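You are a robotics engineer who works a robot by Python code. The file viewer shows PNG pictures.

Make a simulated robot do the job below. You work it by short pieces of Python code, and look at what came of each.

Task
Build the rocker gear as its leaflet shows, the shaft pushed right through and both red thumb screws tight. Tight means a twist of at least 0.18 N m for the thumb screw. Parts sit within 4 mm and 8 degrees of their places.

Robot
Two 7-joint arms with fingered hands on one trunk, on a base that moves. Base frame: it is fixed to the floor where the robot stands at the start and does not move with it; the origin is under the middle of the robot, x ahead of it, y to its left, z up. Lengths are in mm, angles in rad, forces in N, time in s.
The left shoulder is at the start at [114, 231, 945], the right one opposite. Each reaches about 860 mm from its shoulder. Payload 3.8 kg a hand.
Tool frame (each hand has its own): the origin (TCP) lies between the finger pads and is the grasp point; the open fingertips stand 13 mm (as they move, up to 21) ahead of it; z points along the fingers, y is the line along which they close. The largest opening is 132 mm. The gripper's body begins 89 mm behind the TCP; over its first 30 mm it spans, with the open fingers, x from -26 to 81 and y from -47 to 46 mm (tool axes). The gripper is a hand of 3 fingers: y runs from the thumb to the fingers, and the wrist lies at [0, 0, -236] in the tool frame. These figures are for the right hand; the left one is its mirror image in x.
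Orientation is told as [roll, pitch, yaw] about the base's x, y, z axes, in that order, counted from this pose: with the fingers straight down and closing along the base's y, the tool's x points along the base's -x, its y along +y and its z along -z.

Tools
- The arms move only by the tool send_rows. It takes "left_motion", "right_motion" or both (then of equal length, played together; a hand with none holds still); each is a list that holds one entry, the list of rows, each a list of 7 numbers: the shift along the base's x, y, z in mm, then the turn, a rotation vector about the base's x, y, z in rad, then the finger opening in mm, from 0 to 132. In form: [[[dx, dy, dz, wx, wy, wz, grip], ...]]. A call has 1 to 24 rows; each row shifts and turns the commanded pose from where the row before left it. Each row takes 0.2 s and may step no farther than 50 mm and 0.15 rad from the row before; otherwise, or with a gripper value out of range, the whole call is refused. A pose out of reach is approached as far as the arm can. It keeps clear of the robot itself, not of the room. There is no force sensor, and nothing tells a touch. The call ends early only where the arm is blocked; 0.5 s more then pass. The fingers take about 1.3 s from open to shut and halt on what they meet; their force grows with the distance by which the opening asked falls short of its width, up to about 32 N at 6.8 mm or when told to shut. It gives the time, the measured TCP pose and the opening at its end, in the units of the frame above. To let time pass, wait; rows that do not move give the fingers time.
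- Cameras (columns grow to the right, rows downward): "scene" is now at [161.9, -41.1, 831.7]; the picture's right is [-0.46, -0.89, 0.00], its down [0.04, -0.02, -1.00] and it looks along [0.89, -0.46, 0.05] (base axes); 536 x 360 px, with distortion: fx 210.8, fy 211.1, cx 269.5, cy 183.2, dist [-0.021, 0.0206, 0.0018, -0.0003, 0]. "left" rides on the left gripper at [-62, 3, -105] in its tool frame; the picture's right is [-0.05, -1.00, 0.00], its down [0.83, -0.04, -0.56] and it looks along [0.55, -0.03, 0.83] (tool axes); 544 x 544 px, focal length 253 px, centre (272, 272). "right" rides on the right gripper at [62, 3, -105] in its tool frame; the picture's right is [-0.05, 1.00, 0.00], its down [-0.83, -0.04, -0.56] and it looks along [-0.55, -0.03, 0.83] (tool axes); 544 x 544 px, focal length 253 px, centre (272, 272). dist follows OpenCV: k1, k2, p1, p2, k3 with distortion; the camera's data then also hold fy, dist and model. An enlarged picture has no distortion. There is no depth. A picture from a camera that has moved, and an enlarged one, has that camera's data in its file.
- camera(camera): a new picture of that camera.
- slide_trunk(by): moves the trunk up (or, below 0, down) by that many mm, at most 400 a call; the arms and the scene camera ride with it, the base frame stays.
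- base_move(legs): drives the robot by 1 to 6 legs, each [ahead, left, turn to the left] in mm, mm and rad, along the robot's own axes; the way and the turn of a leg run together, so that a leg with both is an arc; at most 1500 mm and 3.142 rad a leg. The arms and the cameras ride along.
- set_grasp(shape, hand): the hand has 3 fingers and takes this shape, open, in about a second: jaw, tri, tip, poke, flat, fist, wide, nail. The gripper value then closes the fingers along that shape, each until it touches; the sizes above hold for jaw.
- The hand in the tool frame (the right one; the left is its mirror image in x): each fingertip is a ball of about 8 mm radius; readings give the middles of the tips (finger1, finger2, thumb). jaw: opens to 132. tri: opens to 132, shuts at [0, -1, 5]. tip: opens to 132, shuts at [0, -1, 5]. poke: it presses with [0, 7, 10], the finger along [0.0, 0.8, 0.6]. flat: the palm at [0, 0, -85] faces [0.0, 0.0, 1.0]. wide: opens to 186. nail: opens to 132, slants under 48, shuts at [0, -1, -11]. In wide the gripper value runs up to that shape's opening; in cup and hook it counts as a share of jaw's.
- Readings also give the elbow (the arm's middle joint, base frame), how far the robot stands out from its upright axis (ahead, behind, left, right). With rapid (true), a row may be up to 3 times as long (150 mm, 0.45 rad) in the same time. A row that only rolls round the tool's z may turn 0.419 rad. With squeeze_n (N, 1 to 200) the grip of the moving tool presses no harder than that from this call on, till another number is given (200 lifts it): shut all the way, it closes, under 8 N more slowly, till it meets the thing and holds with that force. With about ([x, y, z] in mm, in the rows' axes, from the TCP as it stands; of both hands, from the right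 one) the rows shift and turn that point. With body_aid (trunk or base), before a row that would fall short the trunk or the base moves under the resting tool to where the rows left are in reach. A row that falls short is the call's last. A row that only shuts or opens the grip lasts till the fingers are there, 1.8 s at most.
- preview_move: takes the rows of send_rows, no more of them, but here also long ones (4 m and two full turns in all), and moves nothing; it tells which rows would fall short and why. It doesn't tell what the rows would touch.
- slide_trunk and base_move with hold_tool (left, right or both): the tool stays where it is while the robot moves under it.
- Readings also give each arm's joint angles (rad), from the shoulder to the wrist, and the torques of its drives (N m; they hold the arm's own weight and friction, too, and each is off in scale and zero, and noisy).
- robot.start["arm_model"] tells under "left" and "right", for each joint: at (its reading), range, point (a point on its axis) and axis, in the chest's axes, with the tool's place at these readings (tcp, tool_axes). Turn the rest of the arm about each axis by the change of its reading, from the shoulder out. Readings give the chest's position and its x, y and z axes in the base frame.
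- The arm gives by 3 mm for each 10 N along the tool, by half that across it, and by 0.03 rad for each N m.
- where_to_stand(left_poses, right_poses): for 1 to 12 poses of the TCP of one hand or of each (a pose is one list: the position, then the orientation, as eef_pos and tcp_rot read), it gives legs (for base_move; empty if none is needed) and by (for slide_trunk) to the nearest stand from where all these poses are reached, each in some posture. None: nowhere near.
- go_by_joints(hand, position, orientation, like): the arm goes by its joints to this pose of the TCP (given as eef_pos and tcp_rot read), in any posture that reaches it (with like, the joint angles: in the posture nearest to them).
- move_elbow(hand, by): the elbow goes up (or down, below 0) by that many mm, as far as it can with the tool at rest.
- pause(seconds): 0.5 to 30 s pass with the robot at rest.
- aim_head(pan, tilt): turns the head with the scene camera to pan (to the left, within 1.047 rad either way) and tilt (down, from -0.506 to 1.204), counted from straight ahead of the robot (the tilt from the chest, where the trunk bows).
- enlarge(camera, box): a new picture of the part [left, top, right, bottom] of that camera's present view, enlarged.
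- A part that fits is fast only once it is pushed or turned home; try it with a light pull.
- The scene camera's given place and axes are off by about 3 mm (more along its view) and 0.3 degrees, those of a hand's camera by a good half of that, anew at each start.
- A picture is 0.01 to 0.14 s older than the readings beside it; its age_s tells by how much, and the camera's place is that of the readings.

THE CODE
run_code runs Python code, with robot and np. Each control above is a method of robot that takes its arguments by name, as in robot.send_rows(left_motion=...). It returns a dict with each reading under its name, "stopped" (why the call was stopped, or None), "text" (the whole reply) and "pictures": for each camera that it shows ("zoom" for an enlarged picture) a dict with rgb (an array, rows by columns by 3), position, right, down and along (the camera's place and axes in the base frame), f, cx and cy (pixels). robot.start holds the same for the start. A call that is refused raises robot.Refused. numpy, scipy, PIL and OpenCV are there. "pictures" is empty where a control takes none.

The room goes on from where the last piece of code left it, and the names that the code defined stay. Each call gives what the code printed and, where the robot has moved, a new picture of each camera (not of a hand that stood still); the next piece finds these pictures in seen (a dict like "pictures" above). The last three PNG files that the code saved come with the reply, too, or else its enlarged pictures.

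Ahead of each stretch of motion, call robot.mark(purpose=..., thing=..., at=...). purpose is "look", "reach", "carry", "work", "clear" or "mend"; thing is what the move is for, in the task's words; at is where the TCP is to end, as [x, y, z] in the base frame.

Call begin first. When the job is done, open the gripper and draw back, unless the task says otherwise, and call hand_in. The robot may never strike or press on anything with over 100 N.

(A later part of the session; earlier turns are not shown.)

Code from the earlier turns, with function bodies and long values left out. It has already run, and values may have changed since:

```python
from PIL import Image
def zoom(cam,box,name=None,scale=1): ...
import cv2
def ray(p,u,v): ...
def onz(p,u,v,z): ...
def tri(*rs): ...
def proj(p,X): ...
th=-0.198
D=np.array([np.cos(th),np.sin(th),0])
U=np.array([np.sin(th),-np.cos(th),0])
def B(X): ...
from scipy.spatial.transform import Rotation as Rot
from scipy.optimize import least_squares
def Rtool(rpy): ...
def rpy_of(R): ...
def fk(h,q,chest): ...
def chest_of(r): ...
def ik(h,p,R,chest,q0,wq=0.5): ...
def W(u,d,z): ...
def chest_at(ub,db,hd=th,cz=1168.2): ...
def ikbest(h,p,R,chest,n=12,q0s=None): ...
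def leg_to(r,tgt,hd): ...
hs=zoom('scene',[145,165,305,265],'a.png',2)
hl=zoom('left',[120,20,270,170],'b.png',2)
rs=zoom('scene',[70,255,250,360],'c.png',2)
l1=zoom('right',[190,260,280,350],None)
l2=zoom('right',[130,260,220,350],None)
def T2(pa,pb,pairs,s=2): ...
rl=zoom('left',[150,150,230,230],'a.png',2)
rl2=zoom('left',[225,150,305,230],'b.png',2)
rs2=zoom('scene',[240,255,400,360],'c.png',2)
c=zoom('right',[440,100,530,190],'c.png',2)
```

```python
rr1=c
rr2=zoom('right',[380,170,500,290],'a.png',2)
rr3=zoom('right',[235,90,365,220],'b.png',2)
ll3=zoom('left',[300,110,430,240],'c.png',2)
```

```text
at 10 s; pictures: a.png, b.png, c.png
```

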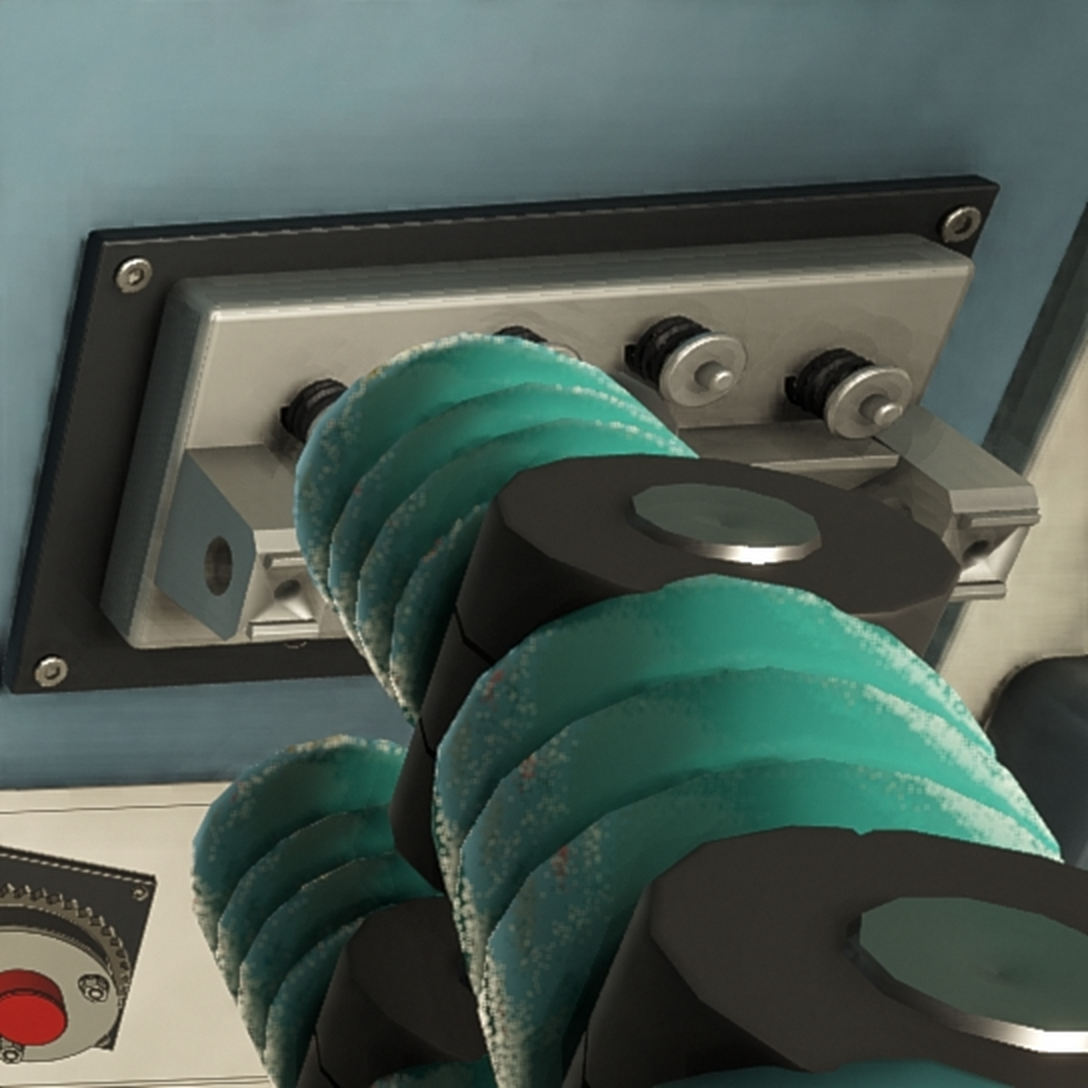

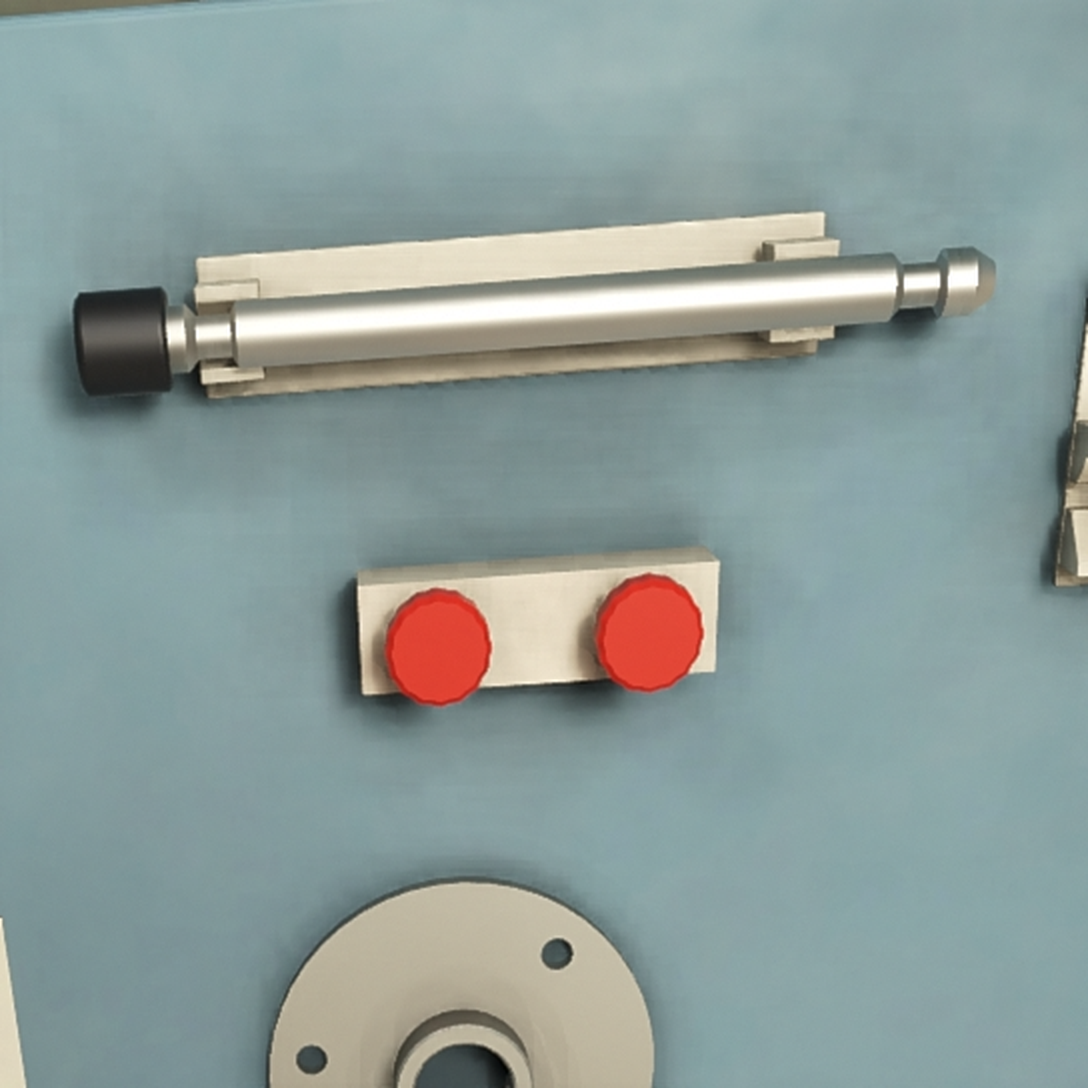

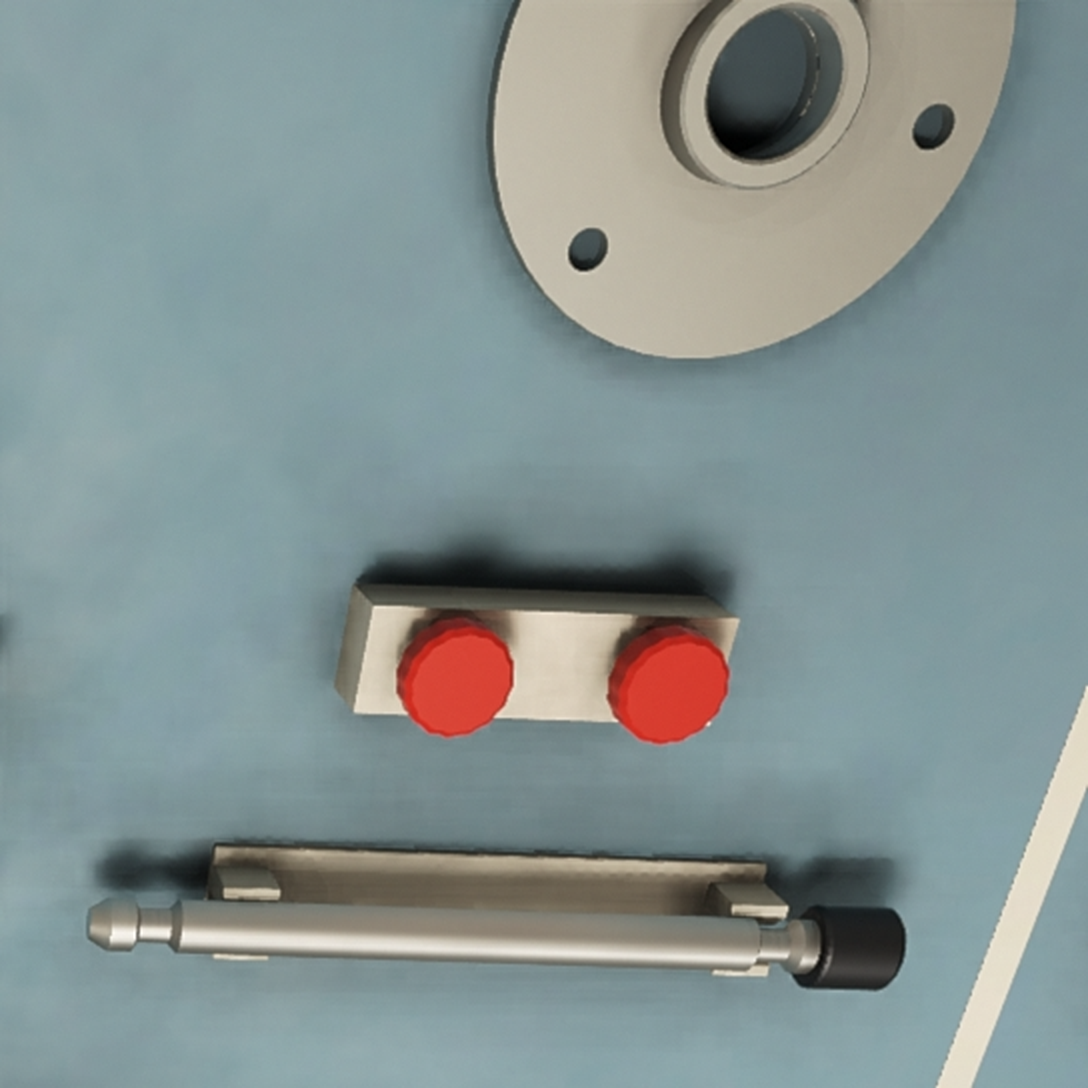

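```python
ss3=zoom('scene',[386,200,536,300],'a.png',2)
ss4=zoom('scene',[416,265,536,360],'b.png',2)
rr4=zoom('right',[355,100,445,190],'c.png',2)
```

```text
at 10 s; pictures: a.png, b.png, c.png
```

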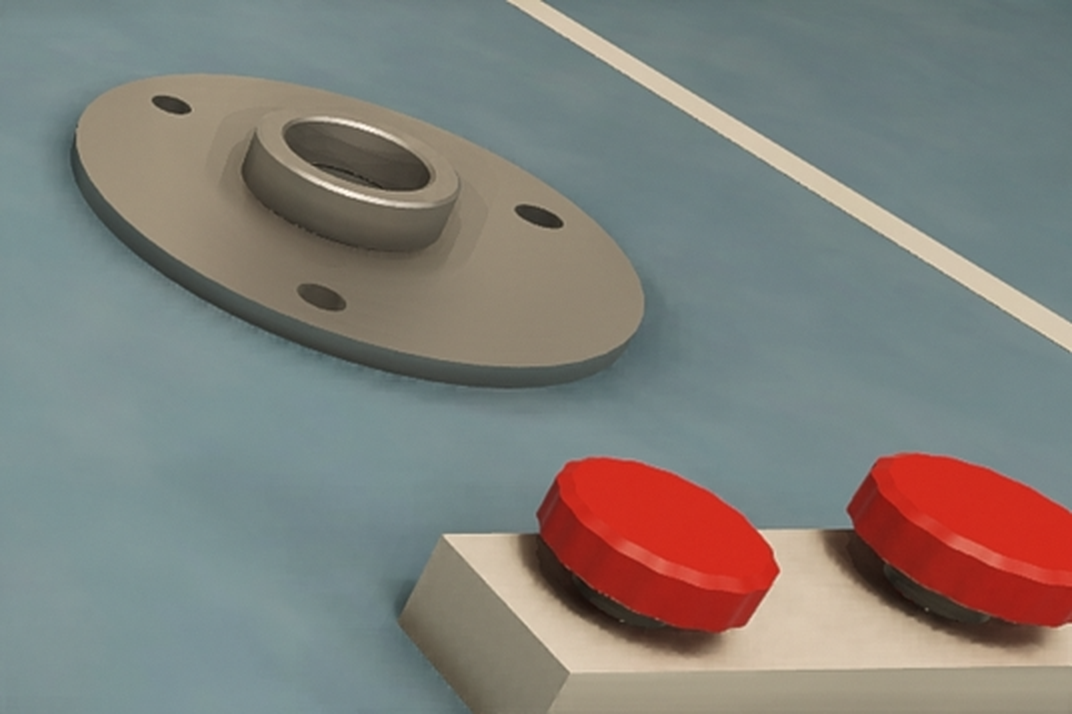

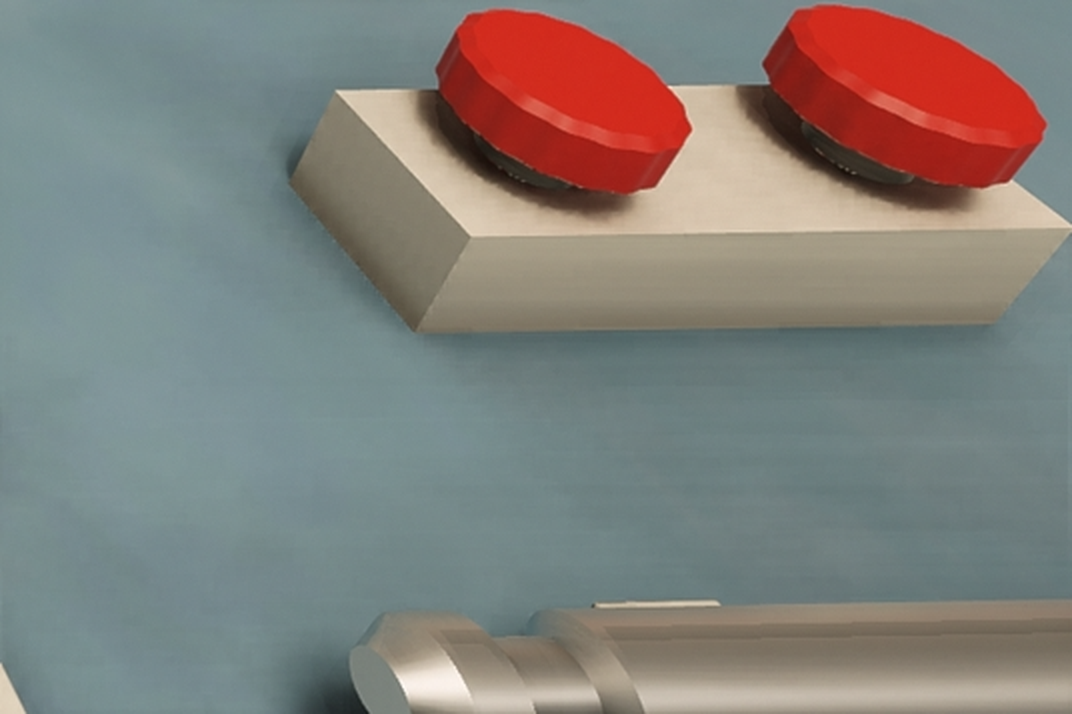

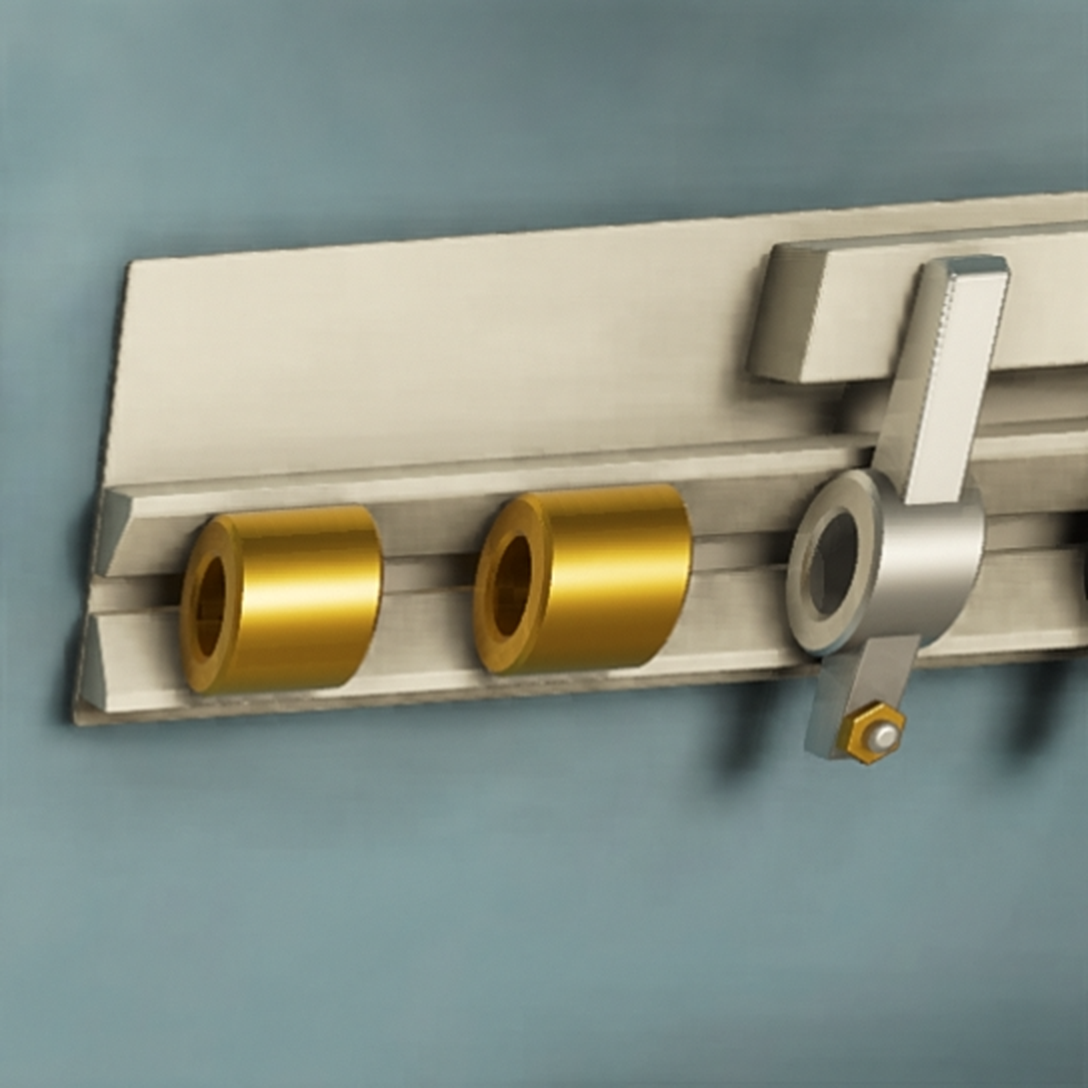

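```python
OBS=[]  # name, cam, view, pic, u, v (continuous px)
def add(cam,view,pic,pts,s=2):
    meta={k:v for k,v in pic.items() if k!='rgb'}
    for k,(u,v) in pts.items(): OBS.append((k,cam,view,meta,(u+.5)/s,(v+.5)/s))
add('scene','s0',hs,{'FL':(97,521),'FR':(984,511),'BR':(944,264),'V1':(275,270),'V2':(449,293),'V3':(620,291),'V4':(807,264),'pin':(553,110),'P1':(347,183),'P3':(650,181),'P4':(808,179),'plFL':(46,557),'plFR':(1024,545),'plBR':(967,258),'pedMfL':(506,183),'pedMfR':(588,183),'pedRfL':(846,181),'pedRfR':(930,180),'pedLfL':(161,187),'pedLfR':(245,187)})
add('left','l0',hl,{'FL':(199,793),'FR':(1001,826),'BR':(1004,249),'BL':(77,207),'V1':(262,675),'V2':(460,740),'V3':(631,747),'V4':(815,699),'pin':(485,527),'P1':(215,376),'P3':(603,395),'P4':(806,401),'plFL':(179,828),'plFR':(1035,861),'plBR':(1042,209),'pedMfL':(465,615),'pedMfR':(558,620),'pedRfL':(849,636),'pedRfR':(949,645)})
OBS=[o for o in OBS if o[0]!='BL']
add('right','r0',rr2,{'FL':(961,223),'FR':(133,274),'BR':(50,670),'V1':(885,411),'V2':(719,377),'plFL':(999,186),'plFR':(103,240),'plBR':(16,691),'pedLfL':(1034,486),'pedLfR':(950,490),'pedRfR':(253,530)})
add('scene','s0',rs,{'nutA':(375,156),'nutB':(645,153),'nutC':(911,150),'A_rL':(231,351),'A_rR':(288,352),'A_tL':(91,574),'A_tR':(151,574),'B_rL':(542,347),'B_rR':(595,348),'B_tL':(485,488),'B_tR':(545,488),'C_rL':(847,345),'C_rR':(899,345),'C_tL':(820,482),'C_tR':(879,482),'blockBL':(50,515)})
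add('left','l0',rl,{'nutA':(157,436),'nutB':(503,451),'nutC':(851,463),'A_rL':(187,670),'A_rR':(247,670),'A_tL':(229,862),'A_tR':(284,864),'B_rL':(520,681),'B_rR':(578,683),'B_tL':(542,805),'B_tR':(599,807),'C_rL':(852,691),'C_rR':(908,693),'C_tL':(866,817),'C_tR':(921,819),'blockBL':(106,750)})
add('right','r0',rr1,{'nutA':(776,674),'nutB':(467,695),'nutC':(162,717),'A_rL':(884,434),'A_rR':(827,438),'A_tL':(962,201),'A_tR':(906,204),'B_rL':(562,456),'B_rR':(507,459),'B_tL':(602,305),'B_tR':(548,308),'C_rL':(246,477),'C_rR':(192,480),'C_tL':(279,328),'C_tR':(225,332),'blockBL':(1003,293)})
add('scene','s0',rs2,{'nutD':(183,118),'D_rL':(156,334),'D_rR':(216,334),'D_tL':(155,577),'D_tR':(220,577),'blockBR':(328,506),'blockFR':(341,653),'railFR':(1023,428),'railBR':(922,234)})
add('left','l0',rl2,{'nutD':(177,472),'D_rL':(161,702),'D_rR':(218,703),'D_tL':(170,896),'D_tR':(224,897),'blockBR':(328,790),'blockFR':(330,902),'railFR':(996,738),'railBR':(1014,528)})
add('right','r0',rr4,{'nutD':(884,737),'D_rL':(958,502),'D_rR':(905,505),'D_tL':(1005,272),'D_tR':(952,275),'blockBR':(801,383),'blockFR':(827,251)})
add('scene','s0',ss3,{'h1':(322,297),'h2':(539,217),'sbBL':(443,535),'sbFL':(569,673)})
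add('scene','s0',ss4,{'sbFR':(1071,229),'sbFLb':(416,333),'shtip':(380,688)})
add('left','l0',ll3,{'h1':(588,249),'h2':(933,126),'sbBL':(372,605),'sbFL':(354,712),'sbBR':(739,618),'sbFLb':(336,687),'S1':(456,682),'S2':(670,689),'shtip':(88,924)})
add('right','r0',rr3,{'h1':(557,954),'h2':(312,1059),'sbBL':(716,671),'sbFL':(719,561),'sbFR':(358,573),'sbBR':(362,694),'sbFLb':(709,548),'S1':(650,635),'S2':(439,649),'shtip':(995,280)})
def camR(p): return np.array([p['right'],p['down'],p['along']],float).T
CAL={c:np.zeros(7) for c in('scene','left','right')};VW={};PT={}
def fixpic(p,cam,view=None,cal=None,vw=None):
    c=CAL[cam] if cal is None else cal
    if vw is None: vw=VW.get(view,np.zeros(6))
    Rm=camR(p);u_,_,vt=np.linalg.svd(Rm);Rm=u_@vt
    pos=np.array(p['position'])+Rm@c[:3]+vw[:3]
    Rn=Rot.from_rotvec(vw[3:]).as_matrix()@Rm@Rot.from_rotvec(c[3:6]).as_matrix()
    q=dict(p);q.update(position=pos,right=Rn[:,0],down=Rn[:,1],along=Rn[:,2],f=p['f']*(1+c[6]))
    if 'fy' in p: q['fy']=p['fy']*(1+c[6])
    return q
LEVEL=[['FL','FR','BR'],['V1','V2','V3','V4'],['nutA','nutB','nutC','nutD'],['blockBL','blockBR','blockFR'],['sbBL','sbFL','sbFR','sbBR'],['h1','h2'],['plFL','plFR','plBR']]
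def BA(verbose=True,extra=None):
    names=sorted({o[0] for o in OBS if len({p[2] for p in OBS if p[0]==o[0]})>1});ob=[o for o in OBS if o[0] in names]
    views=sorted({o[2] for o in ob});cams=['scene','left','right']
    P0=[PT[n] if n in PT else tri(*[ray(o[3],o[4],o[5]) for o in ob if o[0]==n])[0] for n in names]
    x0=np.r_[np.concatenate([CAL[c] for c in cams]),np.concatenate([VW.get(v,np.zeros(6)) for v in views]),np.concatenate(P0)]
    groups={}
    for o in ob: groups.setdefault((id(o[3]),o[1],o[2]),[]).append(o)
    G=[(g[0][3],k[1],k[2],np.array([names.index(o[0]) for o in g]),np.array([[o[4],o[5]] for o in g])) for k,g in groups.items()]
    sig={'scene':np.r_[3,3,5,[.005]*3,.004],'left':np.r_[1.6,1.6,2,[.003]*3,.002],'right':np.r_[1.6,1.6,2,[.003]*3,.002]}
    nv=len(views)
    def f(x):
        cal={c:x[7*i:7*i+7] for i,c in enumerate(cams)};vw={v:x[21+6*i:27+6*i] for i,v in enumerate(views)};P=x[21+6*nv:].reshape(-1,3)
        res=[((proj(fixpic(m,c,cal=cal[c],vw=vw[v]),P[ix])-uv)/0.8).ravel() for m,c,v,ix,uv in G]
        res+= [cal[c]/sig[c] for c in cams]+[vw[v]/np.r_[[.3]*3,[.0015]*3] for v in views]
        for L in LEVEL:
            zz=np.array([P[names.index(n),2] for n in L if n in names]);res.append((zz-zz.mean())/0.2)
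        if extra: res.append(extra(dict(zip(names,P)),cal))
        return np.concatenate(res)
    s=least_squares(f,x0,loss='soft_l1',x_scale='jac',max_nfev=30)
    x=s.x
    for i,c in enumerate(cams): CAL[c]=x[7*i:7*i+7]
    for i,v in enumerate(views): VW[v]=x[21+6*i:27+6*i]
    for n,p in zip(names,x[21+6*nv:].reshape(-1,3)): PT[n]=p
    for c in cams: print(c,CAL[c][:3].round(2),(CAL[c][3:]*1000).round(1))
    for v in views: print(v,VW[v][:3].round(2),(VW[v][3:]*1000).round(1))
    if verbose:
        for n in names:
            e=[np.linalg.norm(proj(fixpic(o[3],o[1],o[2]),PT[n])[0]-[o[4],o[5]]) for o in ob if o[0]==n]
            print(n,B(PT[n]).round(1),np.round(e,1))
BA()
```

```text
scene [ 0.07 -0.68 -2.95] [ -0.7  -0.6   5.6 -11.5]
left [ 0.71 -0.04 -0.13] [-0.  1.  1.  0.]
right [1.15 0.11 1.56] [-1.3  0.2 -0.5  2. ]
l0 [ 0.   -0.39  0.07] [-0.8  0.1  0.4]
r0 [ 0.66  0.56 -1.19] [-0.1 -1.4  0.6]
s0 [-0.66  0.02  1.83] [ 2.6  0.4 -0.2]
A_rL [ 51.9 104.5 862.4] [0.7 0.9 1.5]
A_rR [ 60.6 104.7 861.8] [0.9 0.8 2.2]
A_tL [ 52.3  73.8 860. ] [1.3 0.9 2.3]
A_tR [ 60.6  73.8 859.9] [1.2 0.9 2.5]
BR [239.4 341.5 837. ] [1.  1.9 1.1]
B_rL [101.3 105.1 861.8] [0.6 0.1 1. ]
B_rR [109.8 105.1 861.5] [0.7 0.2 1.1]
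B_tL [101.5  85.  859.3] [0.6 0.8 1.6]
B_tR [110.1  84.9 859.4] [1.7 1.1 1.6]
C_rL [150.4 105.6 860.9] [0.5 0.8 1. ]
C_rR [158.8 105.7 860.7] [0.5 0.6 0.8]
C_tL [151.   85.4 859.1] [0.5 0.6 1.5]
C_tR [159.5  85.5 859.1] [1.  1.  1.1]
D_rL [199.8 106.5 860.7] [0.6 0.7 1.3]
D_rR [208.3 106.5 860.6] [0.5 0.3 1.1]
D_tL [200.3  75.2 859.3] [0.8 0.2 3.2]
D_tR [208.6  75.3 858.9] [1.  0.1 2.8]
FL [ 36.  226.4 837.2] [1.8 0.9 0.4]
FR [240.5 228.5 837.1] [0.1 1.1 0.9]
P1 [ 75.9 307.5 883.3] [0.6 0.5]
P3 [156.8 308.4 882.8] [0. 0.]
P4 [199.4 309.5 882.4] [0.1 0.1]
S1 [435.5 138.6 861.7] [0.5 0.6]
S2 [487.1 139.2 861.2] [0.3 0.3]
V1 [ 76.6 254.6 887.6] [1.6 0.1 1.4]
V2 [119.2 244.1 887.6] [0.6 0.4 2. ]
V3 [157.7 244.6 887.6] [0.2 0.1]
V4 [199.9 256.  887.6] [0.1 0.1]
blockBL [ 31.7  87.1 849.5] [0.2 0.7 1.9]
blockBR [223.8  89.5 849.2] [1.5 1.2 0.2]
blockFR [224.2  71.6 849.3] [2.6 0.4 2. ]
h1 [454.3 228.1 828.9] [1.3 0.4 0.9]
h2 [524.7 255.5 828.8] [1.7 1.  0.5]
nutA [ 55.4 139.5 865.4] [0.4 0.3 0.5]
nutB [104.8 139.9 865.3] [0.7 1.5 0.5]
nutC [154.2 140.5 865.2] [0.8 0.5 1.2]
nutD [203.7 141.3 865. ] [1.  0.4 0.9]
pedLfL [ 46.7 268.9 902.5] [0.5 0.5]
pedLfR [ 66.5 268.8 902.5] [0. 0.]
pedMfL [128.4 268.3 903.3] [0.6 0.5]
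pedMfR [147.9 268.4 903. ] [0.4 0.3]
pedRfL [209.5 268.5 902.9] [0.5 0.5]
pedRfR [230.7 268.1 903.3] [3.2 1.2 3.2]
pin [137.9 283.7 915.2] [0.5 0.4]
plBR [247.  349.1 834.3] [0.9 0.6 0.3]
plFL [ 28.  218.2 834.4] [1.5 1.6 0.9]
plFR [248.9 220.3 834.3] [0.2 0.4 0.4]
railBR [327.3 133.7 844.6] [0.7 0.5]
railFR [327.5 101.7 844.7] [0.9 1.2]
sbBL [416.6 151.4 845. ] [1.3 0.6 1. ]
sbBR [506.2 152.4 844.8] [0.2 0.2]
sbFL [416.9 126.  844.9] [0.6 1.3 0.5]
sbFLb [416.8 125.6 824. ] [0.5 1.4 2. ]
sbFR [505.7 126.7 844.7] [0.5 6.4]
shtip [357.2  68.7 848.9] [0.3 1.6 0.5]
at 10 s; pictures: none, as the robot has not moved
```

```python
robot.mark(purpose='reach',thing='first dark rocker',at=[float(v) for v in W(105.7,92,860)])
r=robot.set_grasp(shape='tip',hand='left');print(r['text'])
```

```text
time: 11.1
left_eef_pos: [1100.9, -614.3, 1266.7]
left_tcp_rot: [0.002, -0.003, -0.203]
left_width: 131.9
left_shape: tip
left_fingertips: [[-12.0, 74.3, 5.5], [12.6, 74.2, 4.9], [0.5, -74.7, 4.0]]
left_joint angles: [2.339, 0.417, -1.157, 0.929, -1.175, 1.998, -0.408]
left_joint torques: [14.26, 6.33, 4.51, -2.15, -0.11, 0.05, -0.12]
left_elbow: [1020.4, -358.4, 1371.4]
right_eef_pos: [924.5, -838.3, 1310.6]
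right_tcp_rot: [0.002, 0.002, -0.2]
right_width: 131.9
right_shape: jaw
right_fingertips: [[12.0, 74.1, 4.9], [-11.5, 73.7, 4.7], [-0.3, -74.7, 3.5]]
right_joint angles: [0.288, 2.567, 0.374, 1.562, -0.524, 1.845, 1.974]
right_joint torques: [5.15, 5.19, 3.57, -4.67, 0.13, 0.04, 0.09]
right_elbow: [648.4, -878.9, 1445.2]
trunk travel left (down, up): [-464.0, 18.0]
robot x, y, heading: [684.8, -467.9, -0.199]
stands out: [522.0, 280.0, 302.0, 486.0]
chest position: [684.2, -469.4, 1169.5]
chest axes: [[0.9591, -0.1952, -0.2049], [0.1994, 0.9799, 0.0], [0.2008, -0.0409, 0.9788]]
head pan, tilt: [0.002, 0.449]
at 11 s; pictures: scene
```

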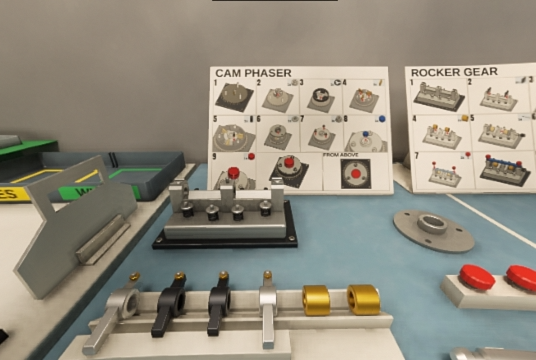

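```python
ST={'r':r}
def pose(h,r=None):
    r=r or ST['r'];return np.array(r[h+'_eef_pos'],float),Rtool(r[h+'_tcp_rot'])
def seg(p0,R0_,p1,R1,g0,g1,step=45,rstep=0.14,n=None,ease=True):
    dp=np.array(p1)-np.array(p0);w=Rot.from_matrix(R1@R0_.T).as_rotvec()
    k=1.35 if ease else 1
    if n is None: n=max(1,int(np.ceil(k*np.linalg.norm(dp)/step)),int(np.ceil(k*np.linalg.norm(w)/rstep)))
    if ease and n>=4:
        wt=np.minimum(np.minimum(np.arange(1,n+1),np.arange(n,0,-1)),max(2,n/4)).astype(float)
    else: wt=np.ones(n)
    wt/=wt.sum();cs=np.cumsum(wt)
    return [[float(v) for v in np.r_[dp*a,w*a,g0+(g1-g0)*c]] for a,c in zip(wt,cs)]
def send(h,rows,**kw):
    r=robot.send_rows(**{h+'_motion':[rows]},**kw);ST['r']=r
    show(h);return r
def show(h):
    r=ST['r']
    print('t',r['time'],'stop',r['stopped'],'|',h,'B',B(r[h+'_eef_pos']).round(1),'rot',r[h+'_tcp_rot'],'w',r[h+'_width'],'tips',r[h+'_fingertips'],'q',r[h+'_joint angles'],'tau',r[h+'_joint torques'])
def prev(h,rows,**kw): print(robot.preview_move(**{h+'_motion':[rows]},**kw)['text'])
YW=th+0.0105
p0,Ra=pose('left')
rows=seg(p0,Ra,W(105.7,92,945),Rtool([0,0,YW]),132,26)
print(len(rows));prev('left',rows)
```

```text
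12
every row is in reach
left fingertips at the last pose, as now bent (base frame): [[1037.0, -363.0, 940.0], [1013.0, -359.0, 940.0], [997.0, -507.0, 941.0]]
at 11 s; pictures: scene
```

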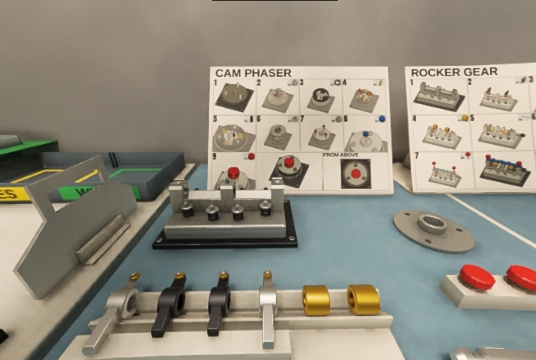

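```python
r=send('left',rows)
a=zoom('scene',[130,130,310,360],'a.png',2)
```

```text
t 14.0 stop None | left B [106.3  89.6 946.3] rot [-0.001, 0.0, -0.181] w 25.1 tips [[-12.8, 17.4, 3.2], [11.5, 17.7, 4.2], [-0.2, -17.0, 1.5]] q [1.874, 1.005, -1.548, 2.327, -1.484, 1.288, 0.136] tau [12.04, 2.49, 5.88, -0.72, -0.09, 0.16, -0.13]
at 14 s; pictures: scene, left, a.png
```

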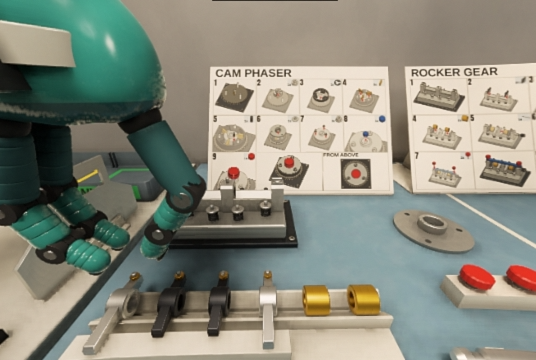

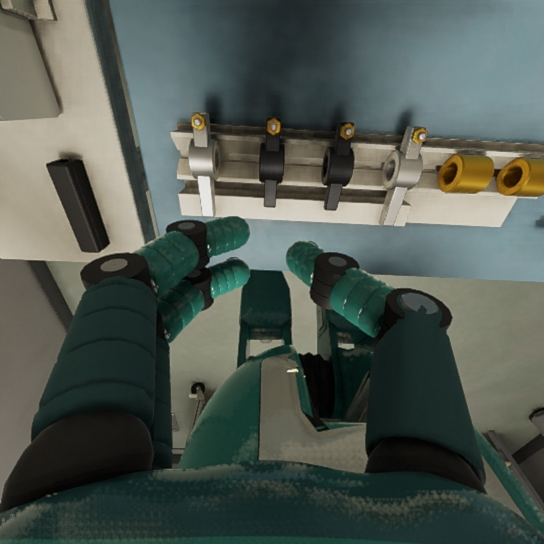

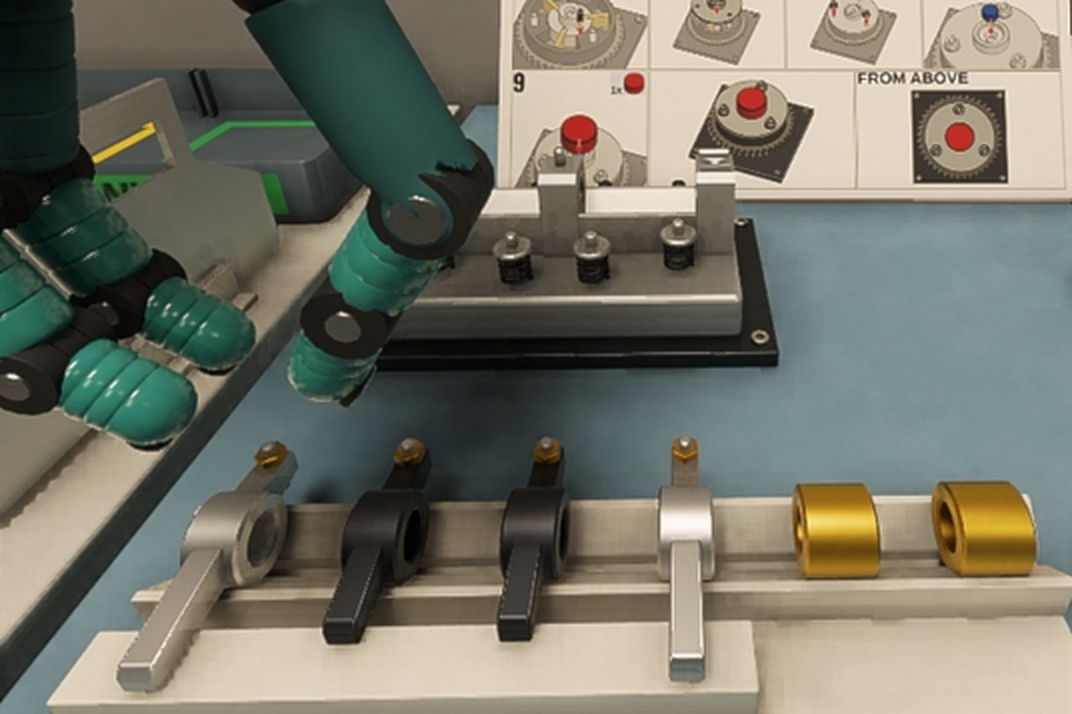

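```python
m1=zoom('left',[180,105,300,225],'a.png',2)
m2=zoom('left',[310,110,440,240],'b.png',2)
m3=zoom('left',[200,200,340,340],'c.png',2)
```

```text
at 14 s; pictures: a.png, b.png, c.png
```

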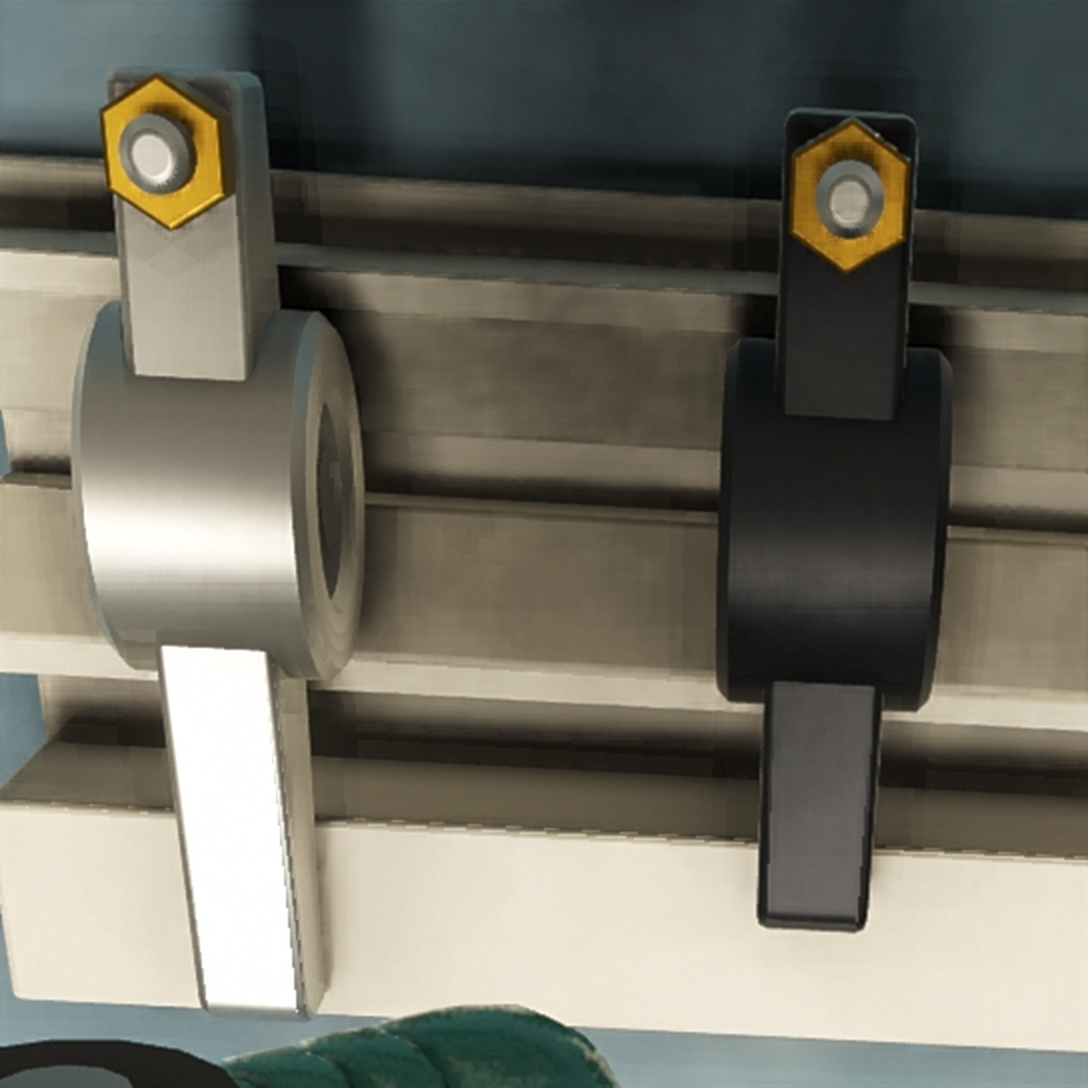

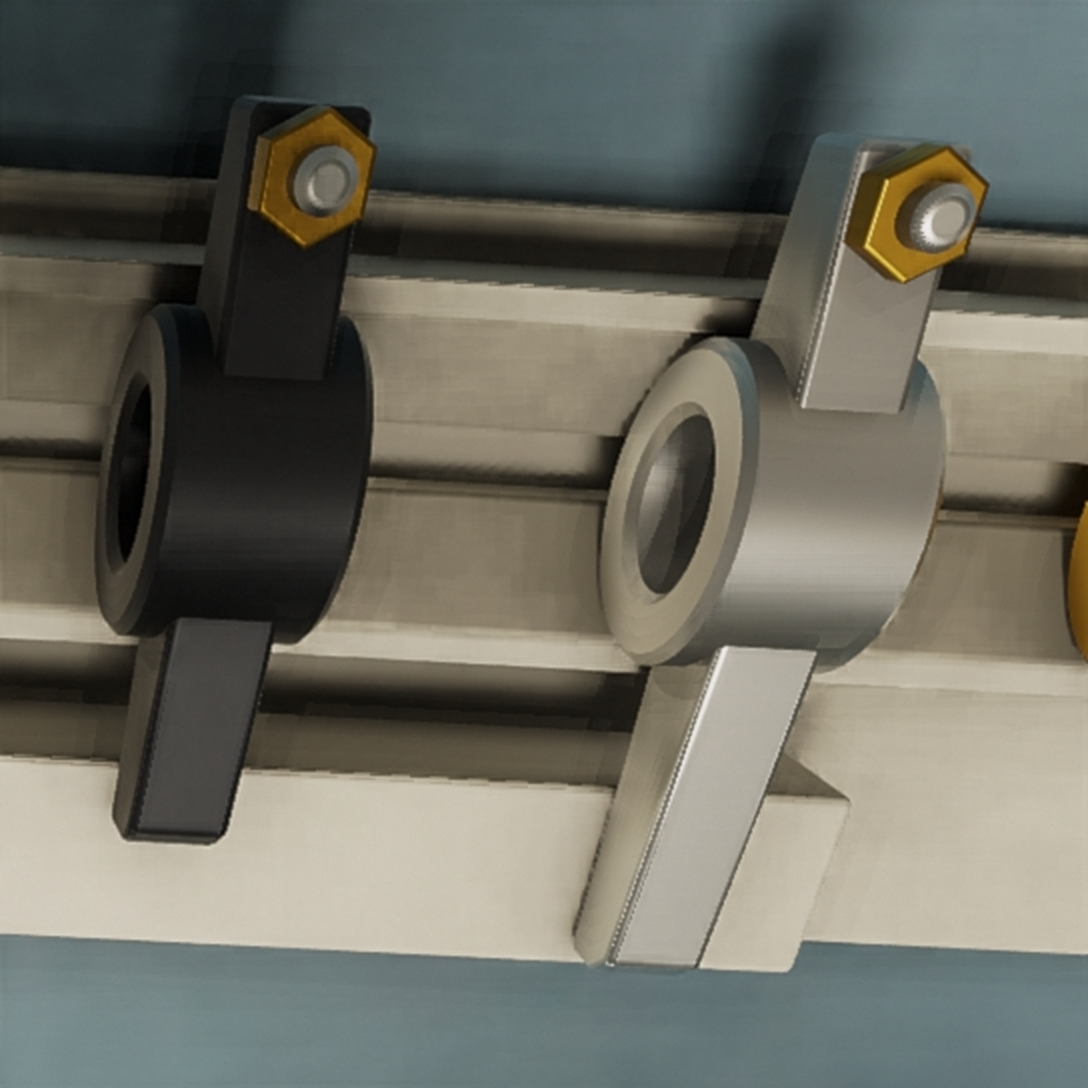

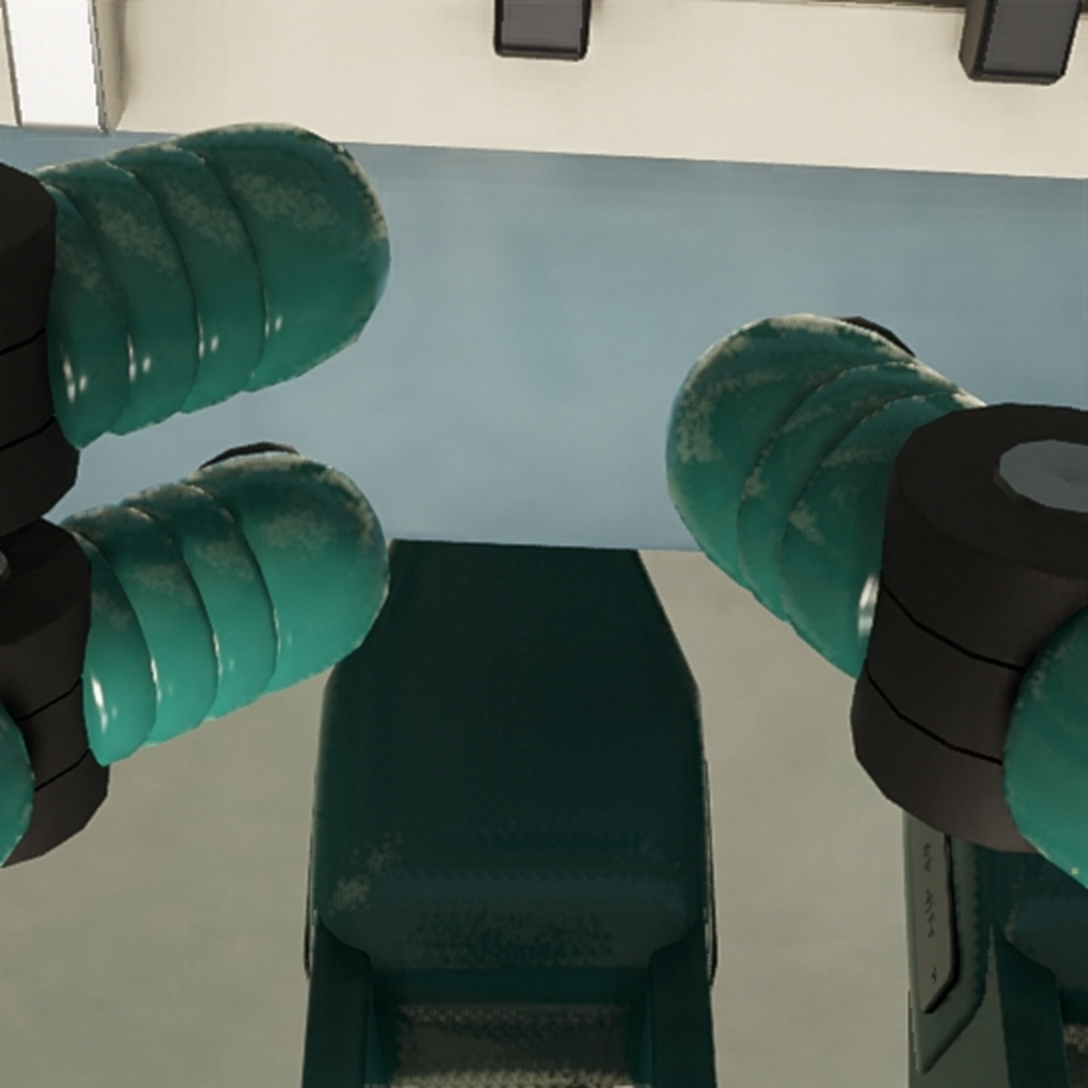

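```python
add('left','l1',m1,{'nutA':(152,155),'nutB':(850,201),'A_rL':(160,646),'A_rR':(268,651),'A_tL':(203,1007),'A_tR':(300,1010),'B_rL':(770,682),'B_rR':(877,685),'B_tL':(763,915),'B_tR':(863,920),'blockBL':(0,797)})
add('left','l1',m2,{'nutC':(326,182),'nutD':(951,214),'C_rL':(175,618),'C_rR':(272,622),'C_tL':(133,831),'C_tR':(226,836),'D_rL':(719,646),'D_rR':(815,650),'D_tL':(610,962),'D_tR':(699,966),'blockBR':(849,800),'blockFR':(792,971)})
TIPOBS=[]
def addtips(h,pic,r,pts,s=2):
    meta={k:v for k,v in pic.items() if k!='rgb'};p,R=pose(h,r)
    for i,(u,v) in pts.items(): TIPOBS.append((h,meta,p+R@np.array(r[h+'_fingertips'][i]),np.array([u+.5,v+.5])/s))
addtips('left',m3,r,{0:(268,243),1:(280,565),2:(795,442)})
def extra(P,cal):
    out=[np.zeros(0)]
    for h,m,X,uv in TIPOBS:
        q=fixpic(m,h,cal=cal[h],vw=np.zeros(6));out.append((proj(q,X)[0]-uv)/m['f']*120/0.6)
    return np.concatenate(out)
print(extra(None,CAL))
BA(extra=extra);print(extra(None,CAL))
```

```text
[ 2.06 -0.37  1.55  0.54  4.97  1.98]
scene [ 0.71 -0.42 -9.28] [0.2 0.1 3.  3. ]
left [ 2.36  0.43 -3.34] [-0.2  1.4  1.3 -0.7]
right [-0.71 -0.65 -0.37] [-6.2 -1.4 -2.8 -0.3]
l0 [ 0.04 -0.02 -0.07] [-2.3 -0.2 -0.1]
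l1 [-0.    0.04  0.06] [1.5 0.2 0. ]
r0 [-0.03 -0.02 -0.  ] [-0.8 -0.6  0.3]
s0 [-0.01 -0.    0.01] [ 0.2 -0.1 -0.1]
A_rL [ 51.1 104.4 858.1] [1.3 1.1 1.3 0.8]
A_rR [ 59.8 104.5 857.7] [0.7 1.4 1.7 0.2]
A_tL [ 51.4  72.8 855.6] [0.5 1.3 1.4 1.1]
A_tR [ 60.   72.9 855.5] [0.5 1.4 1.1 0.4]
BR [241.  344.  834.5] [0.6 0.9 0.7]
B_rL [101.1 104.9 857.8] [0.3 0.8 1.2 0.7]
B_rR [109.8 105.1 857.5] [0.6 1.1 0.9 0.5]
B_tL [101.4  84.3 855.2] [0.5 0.7 1.  0.5]
B_tR [110.2  84.4 855.3] [0.9 0.8 1.2 0.2]
C_rL [150.9 105.4 857.3] [0.2 1.2 1.1 0.3]
C_rR [159.6 105.6 857.3] [1.1 0.5 0.9 0.4]
C_tL [151.4  84.8 855.1] [1.2 0.3 0.9 0.9]
C_tR [160.2  84.9 855.4] [0.7 1.1 0.5 0.2]
D_rL [200.9 106.2 857.3] [0.4 0.9 1.7 0.8]
D_rR [209.7 106.4 857.3] [0.6 0.5 1.3 0.2]
D_tL [201.5  74.5 855.3] [1.3 0.5 2.1 0.4]
D_tR [210.2  74.7 855.5] [1.3 0.8 1.6 1. ]
FL [ 36.1 227.5 834.6] [0.7 0.3 0.6]
FR [242.2 229.8 834.6] [0.6 0.7 0.8]
P1 [ 76.  309.8 880.5] [0.2 0.2]
P3 [157.8 310.6 880.4] [0.1 0.1]
P4 [200.8 311.6 880.2] [0.4 0.3]
S1 [439.2 138.9 860. ] [0.3 0.3]
S2 [491.3 139.5 859.7] [0.2 0.2]
V1 [ 76.7 256.1 885. ] [0.9 0.6 1.6]
V2 [119.7 245.5 885.1] [0.4 0.4 2.2]
V3 [158.6 246.1 885.1] [0.3 0.2]
V4 [201.2 257.6 885.1] [0.6 0.3]
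blockBL [ 30.9  86.7 845.2] [1.7 0.3 1.5 6.8]
blockBR [225.2  89.2 845.2] [0.6 1.2 1.  0.5]
blockFR [225.8  70.9 845.4] [1.8 0.5 0.7 0.3]
h1 [458.  229.4 827.8] [0.2 0.2 0.2]
h2 [528.9 257.2 827.7] [0.1 0.3 0.2]
nutA [ 54.9 139.6 862. ] [0.3 0.6 0.3 0.4]
nutB [105.  140.  862.1] [0.8 1.2 0.5 0.2]
nutC [155.  140.7 862.1] [0.6 0.4 0.7 0.1]
nutD [205.2 141.7 862.1] [1.5 0.5 1.1 1.3]
pedLfL [ 46.8 269.8 900.3] [0.3 0.2]
pedLfR [ 66.7 269.7 900.4] [0.7 0.6]
pedMfL [128.9 270.1 900.8] [0.6 0.5]
pedMfR [148.6 270.1 900.7] [0.2 0.2]
pedRfL [210.9 270.2 900.8] [1.  0.8]
pedRfR [231.9 269.7 901.5] [3.1 2.3 2.5]
pin [138.6 285.7 912.8] [0.4 0.3]
plBR [248.8 351.6 831.8] [0.5 0.3 0.7]
plFL [ 28.1 219.1 831.8] [0.1 0.5 0.5]
plFR [250.8 221.6 831.8] [0.2 0.4 0.8]
railBR [330.2 134.  842.2] [0.9 0.7]
railFR [330.5 101.5 841.9] [0.3 0.4]
sbBL [420.1 151.7 843.7] [0.9 0.5 0.7]
sbBR [510.5 152.9 843.6] [0.3 0.3]
sbFL [420.5 125.9 843.6] [0.2 0.5 0.2]
sbFLb [420.8 125.8 821.9] [0.5 0.8 2.6]
sbFR [510.1 126.6 843.6] [0.4 5.9]
shtip [360.8  67.8 846.4] [0.3 0.5 1.5]
[-0.03 -0.29 -0.33 -0.21  1.52  1.46]
at 14 s; pictures: none, as the robot has not moved
```

```python
def F(p,cam,view=None): return fixpic(p,cam,view)
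def Z(p,u,v,z,s=2): return B(onz(p,(u+.5)/s,(v+.5)/s,z)).round(1)
f1=F(m1,'left','l1');f2=F(m2,'left','l1')
print('B rear root',Z(f1,785,414,857.4),Z(f1,893,419,857.4))
print('A rear root',Z(f1,135,375,857.4),Z(f1,246,380,857.4))
print('B rear end bottom/top',Z(f1,787,112,846),Z(f1,917,118,846),Z(f1,787,122,855.5),Z(f1,917,128,855.5))
print('B front end',Z(f1,762,927,852.5),Z(f1,863,932,852.5))
print('C rear',Z(f2,255,107,855.5),Z(f2,371,112,855.5),Z(f2,235,100,846))
print('D rear',Z(f2,862,148,855.5),Z(f2,968,152,855.5),Z(f2,818,137,846))
print('B hub faces',Z(f1,719,540,850.5),Z(f1,947,540,850.5))
print('B hub tangent rear/front',Z(f1,760,339,850.5),Z(f1,745,703,850.5))
def overlay(p,polys,name,s=2,col=(0,255,0)):
    im=np.array(Image.fromarray(p['rgb']).resize((p['rgb'].shape[1]*s,p['rgb'].shape[0]*s),Image.LANCZOS))
    for P in polys:
        uv=proj(p,P)*s-0.5
        cv2.polylines(im,[np.round(uv*16).astype(np.int32)],False,col,1,cv2.LINE_AA,4)
    Image.fromarray(im).save(name)
SK=0.0115
Uh=U+SK*D;Uh/=np.linalg.norm(Uh);Dh=D-SK*U;Dh/=np.linalg.norm(Dh);Zh=np.array([0,0,1.])
def circ(c,r,a=None,b=None):
    a=Dh if a is None else a;b=Zh if b is None else b
    t=np.linspace(0,2*np.pi,49);return c+r*(np.outer(np.cos(t),a)+np.outer(np.sin(t),b))
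def rocker(c,Lf,Lr=28,R=14,w=18):
    P=[circ(c+Uh*s*w/2,R-1) for s in(-1,1)]+[circ(c+Uh*s*(w/2-1),R) for s in(-1,1)]+[circ(c+Uh*s*w/2,7.5) for s in(-1,1)]
    for s in(-4.5,4.5):
        P.append(np.array([c+Uh*s+Dh*d+Zh*z for d,z in[(-12,7),(-Lf+2,5),(-Lf,2.5),(-Lf,-2.5),(-Lf+2,-5),(-12,-7)]]))
        P.append(np.array([c+Uh*s+Dh*d+Zh*z for d,z in[(12,7),(Lr,5),(Lr,-5),(12,-7)]]))
    return P
cB=W(105.3,116.5,850.5)
def rack(cB): return rocker(cB-50*Uh,45)+rocker(cB,34.5)+rocker(cB+50*Uh,34.5)+rocker(cB+100*Uh,45)
overlay(f1,rack(cB),'a.png');overlay(f2,rack(cB),'b.png');overlay(F(rs,'scene','s0'),rack(cB),'c.png')
```

```text
B rear root [101.1 125.  857.4] [109.5 125.2 857.4]
A rear root [ 51.  124.4 857.4] [ 59.5 124.6 857.4]
B rear end bottom/top [100.  144.5 846. ] [110.  144.8 846. ] [100.1 144.3 855.5] [109.7 144.6 855.5]
B front end [101.3  82.2 852.5] [110.4  82.3 852.5]
C rear [149.8 145.1 855.5] [159.3 145.4 855.5] [150.3 145.1 846. ]
D rear [199.8 145.6 855.5] [208.5 145.9 855.5] [200.4 145.7 846. ]
B hub faces [ 96.1 114.1 850.5] [114.9 115.4 850.5]
B hub tangent rear/front [ 98.8 129.3 850.5] [ 98.8 101.2 850.5]
at 14 s; pictures: a.png, b.png, c.png
```

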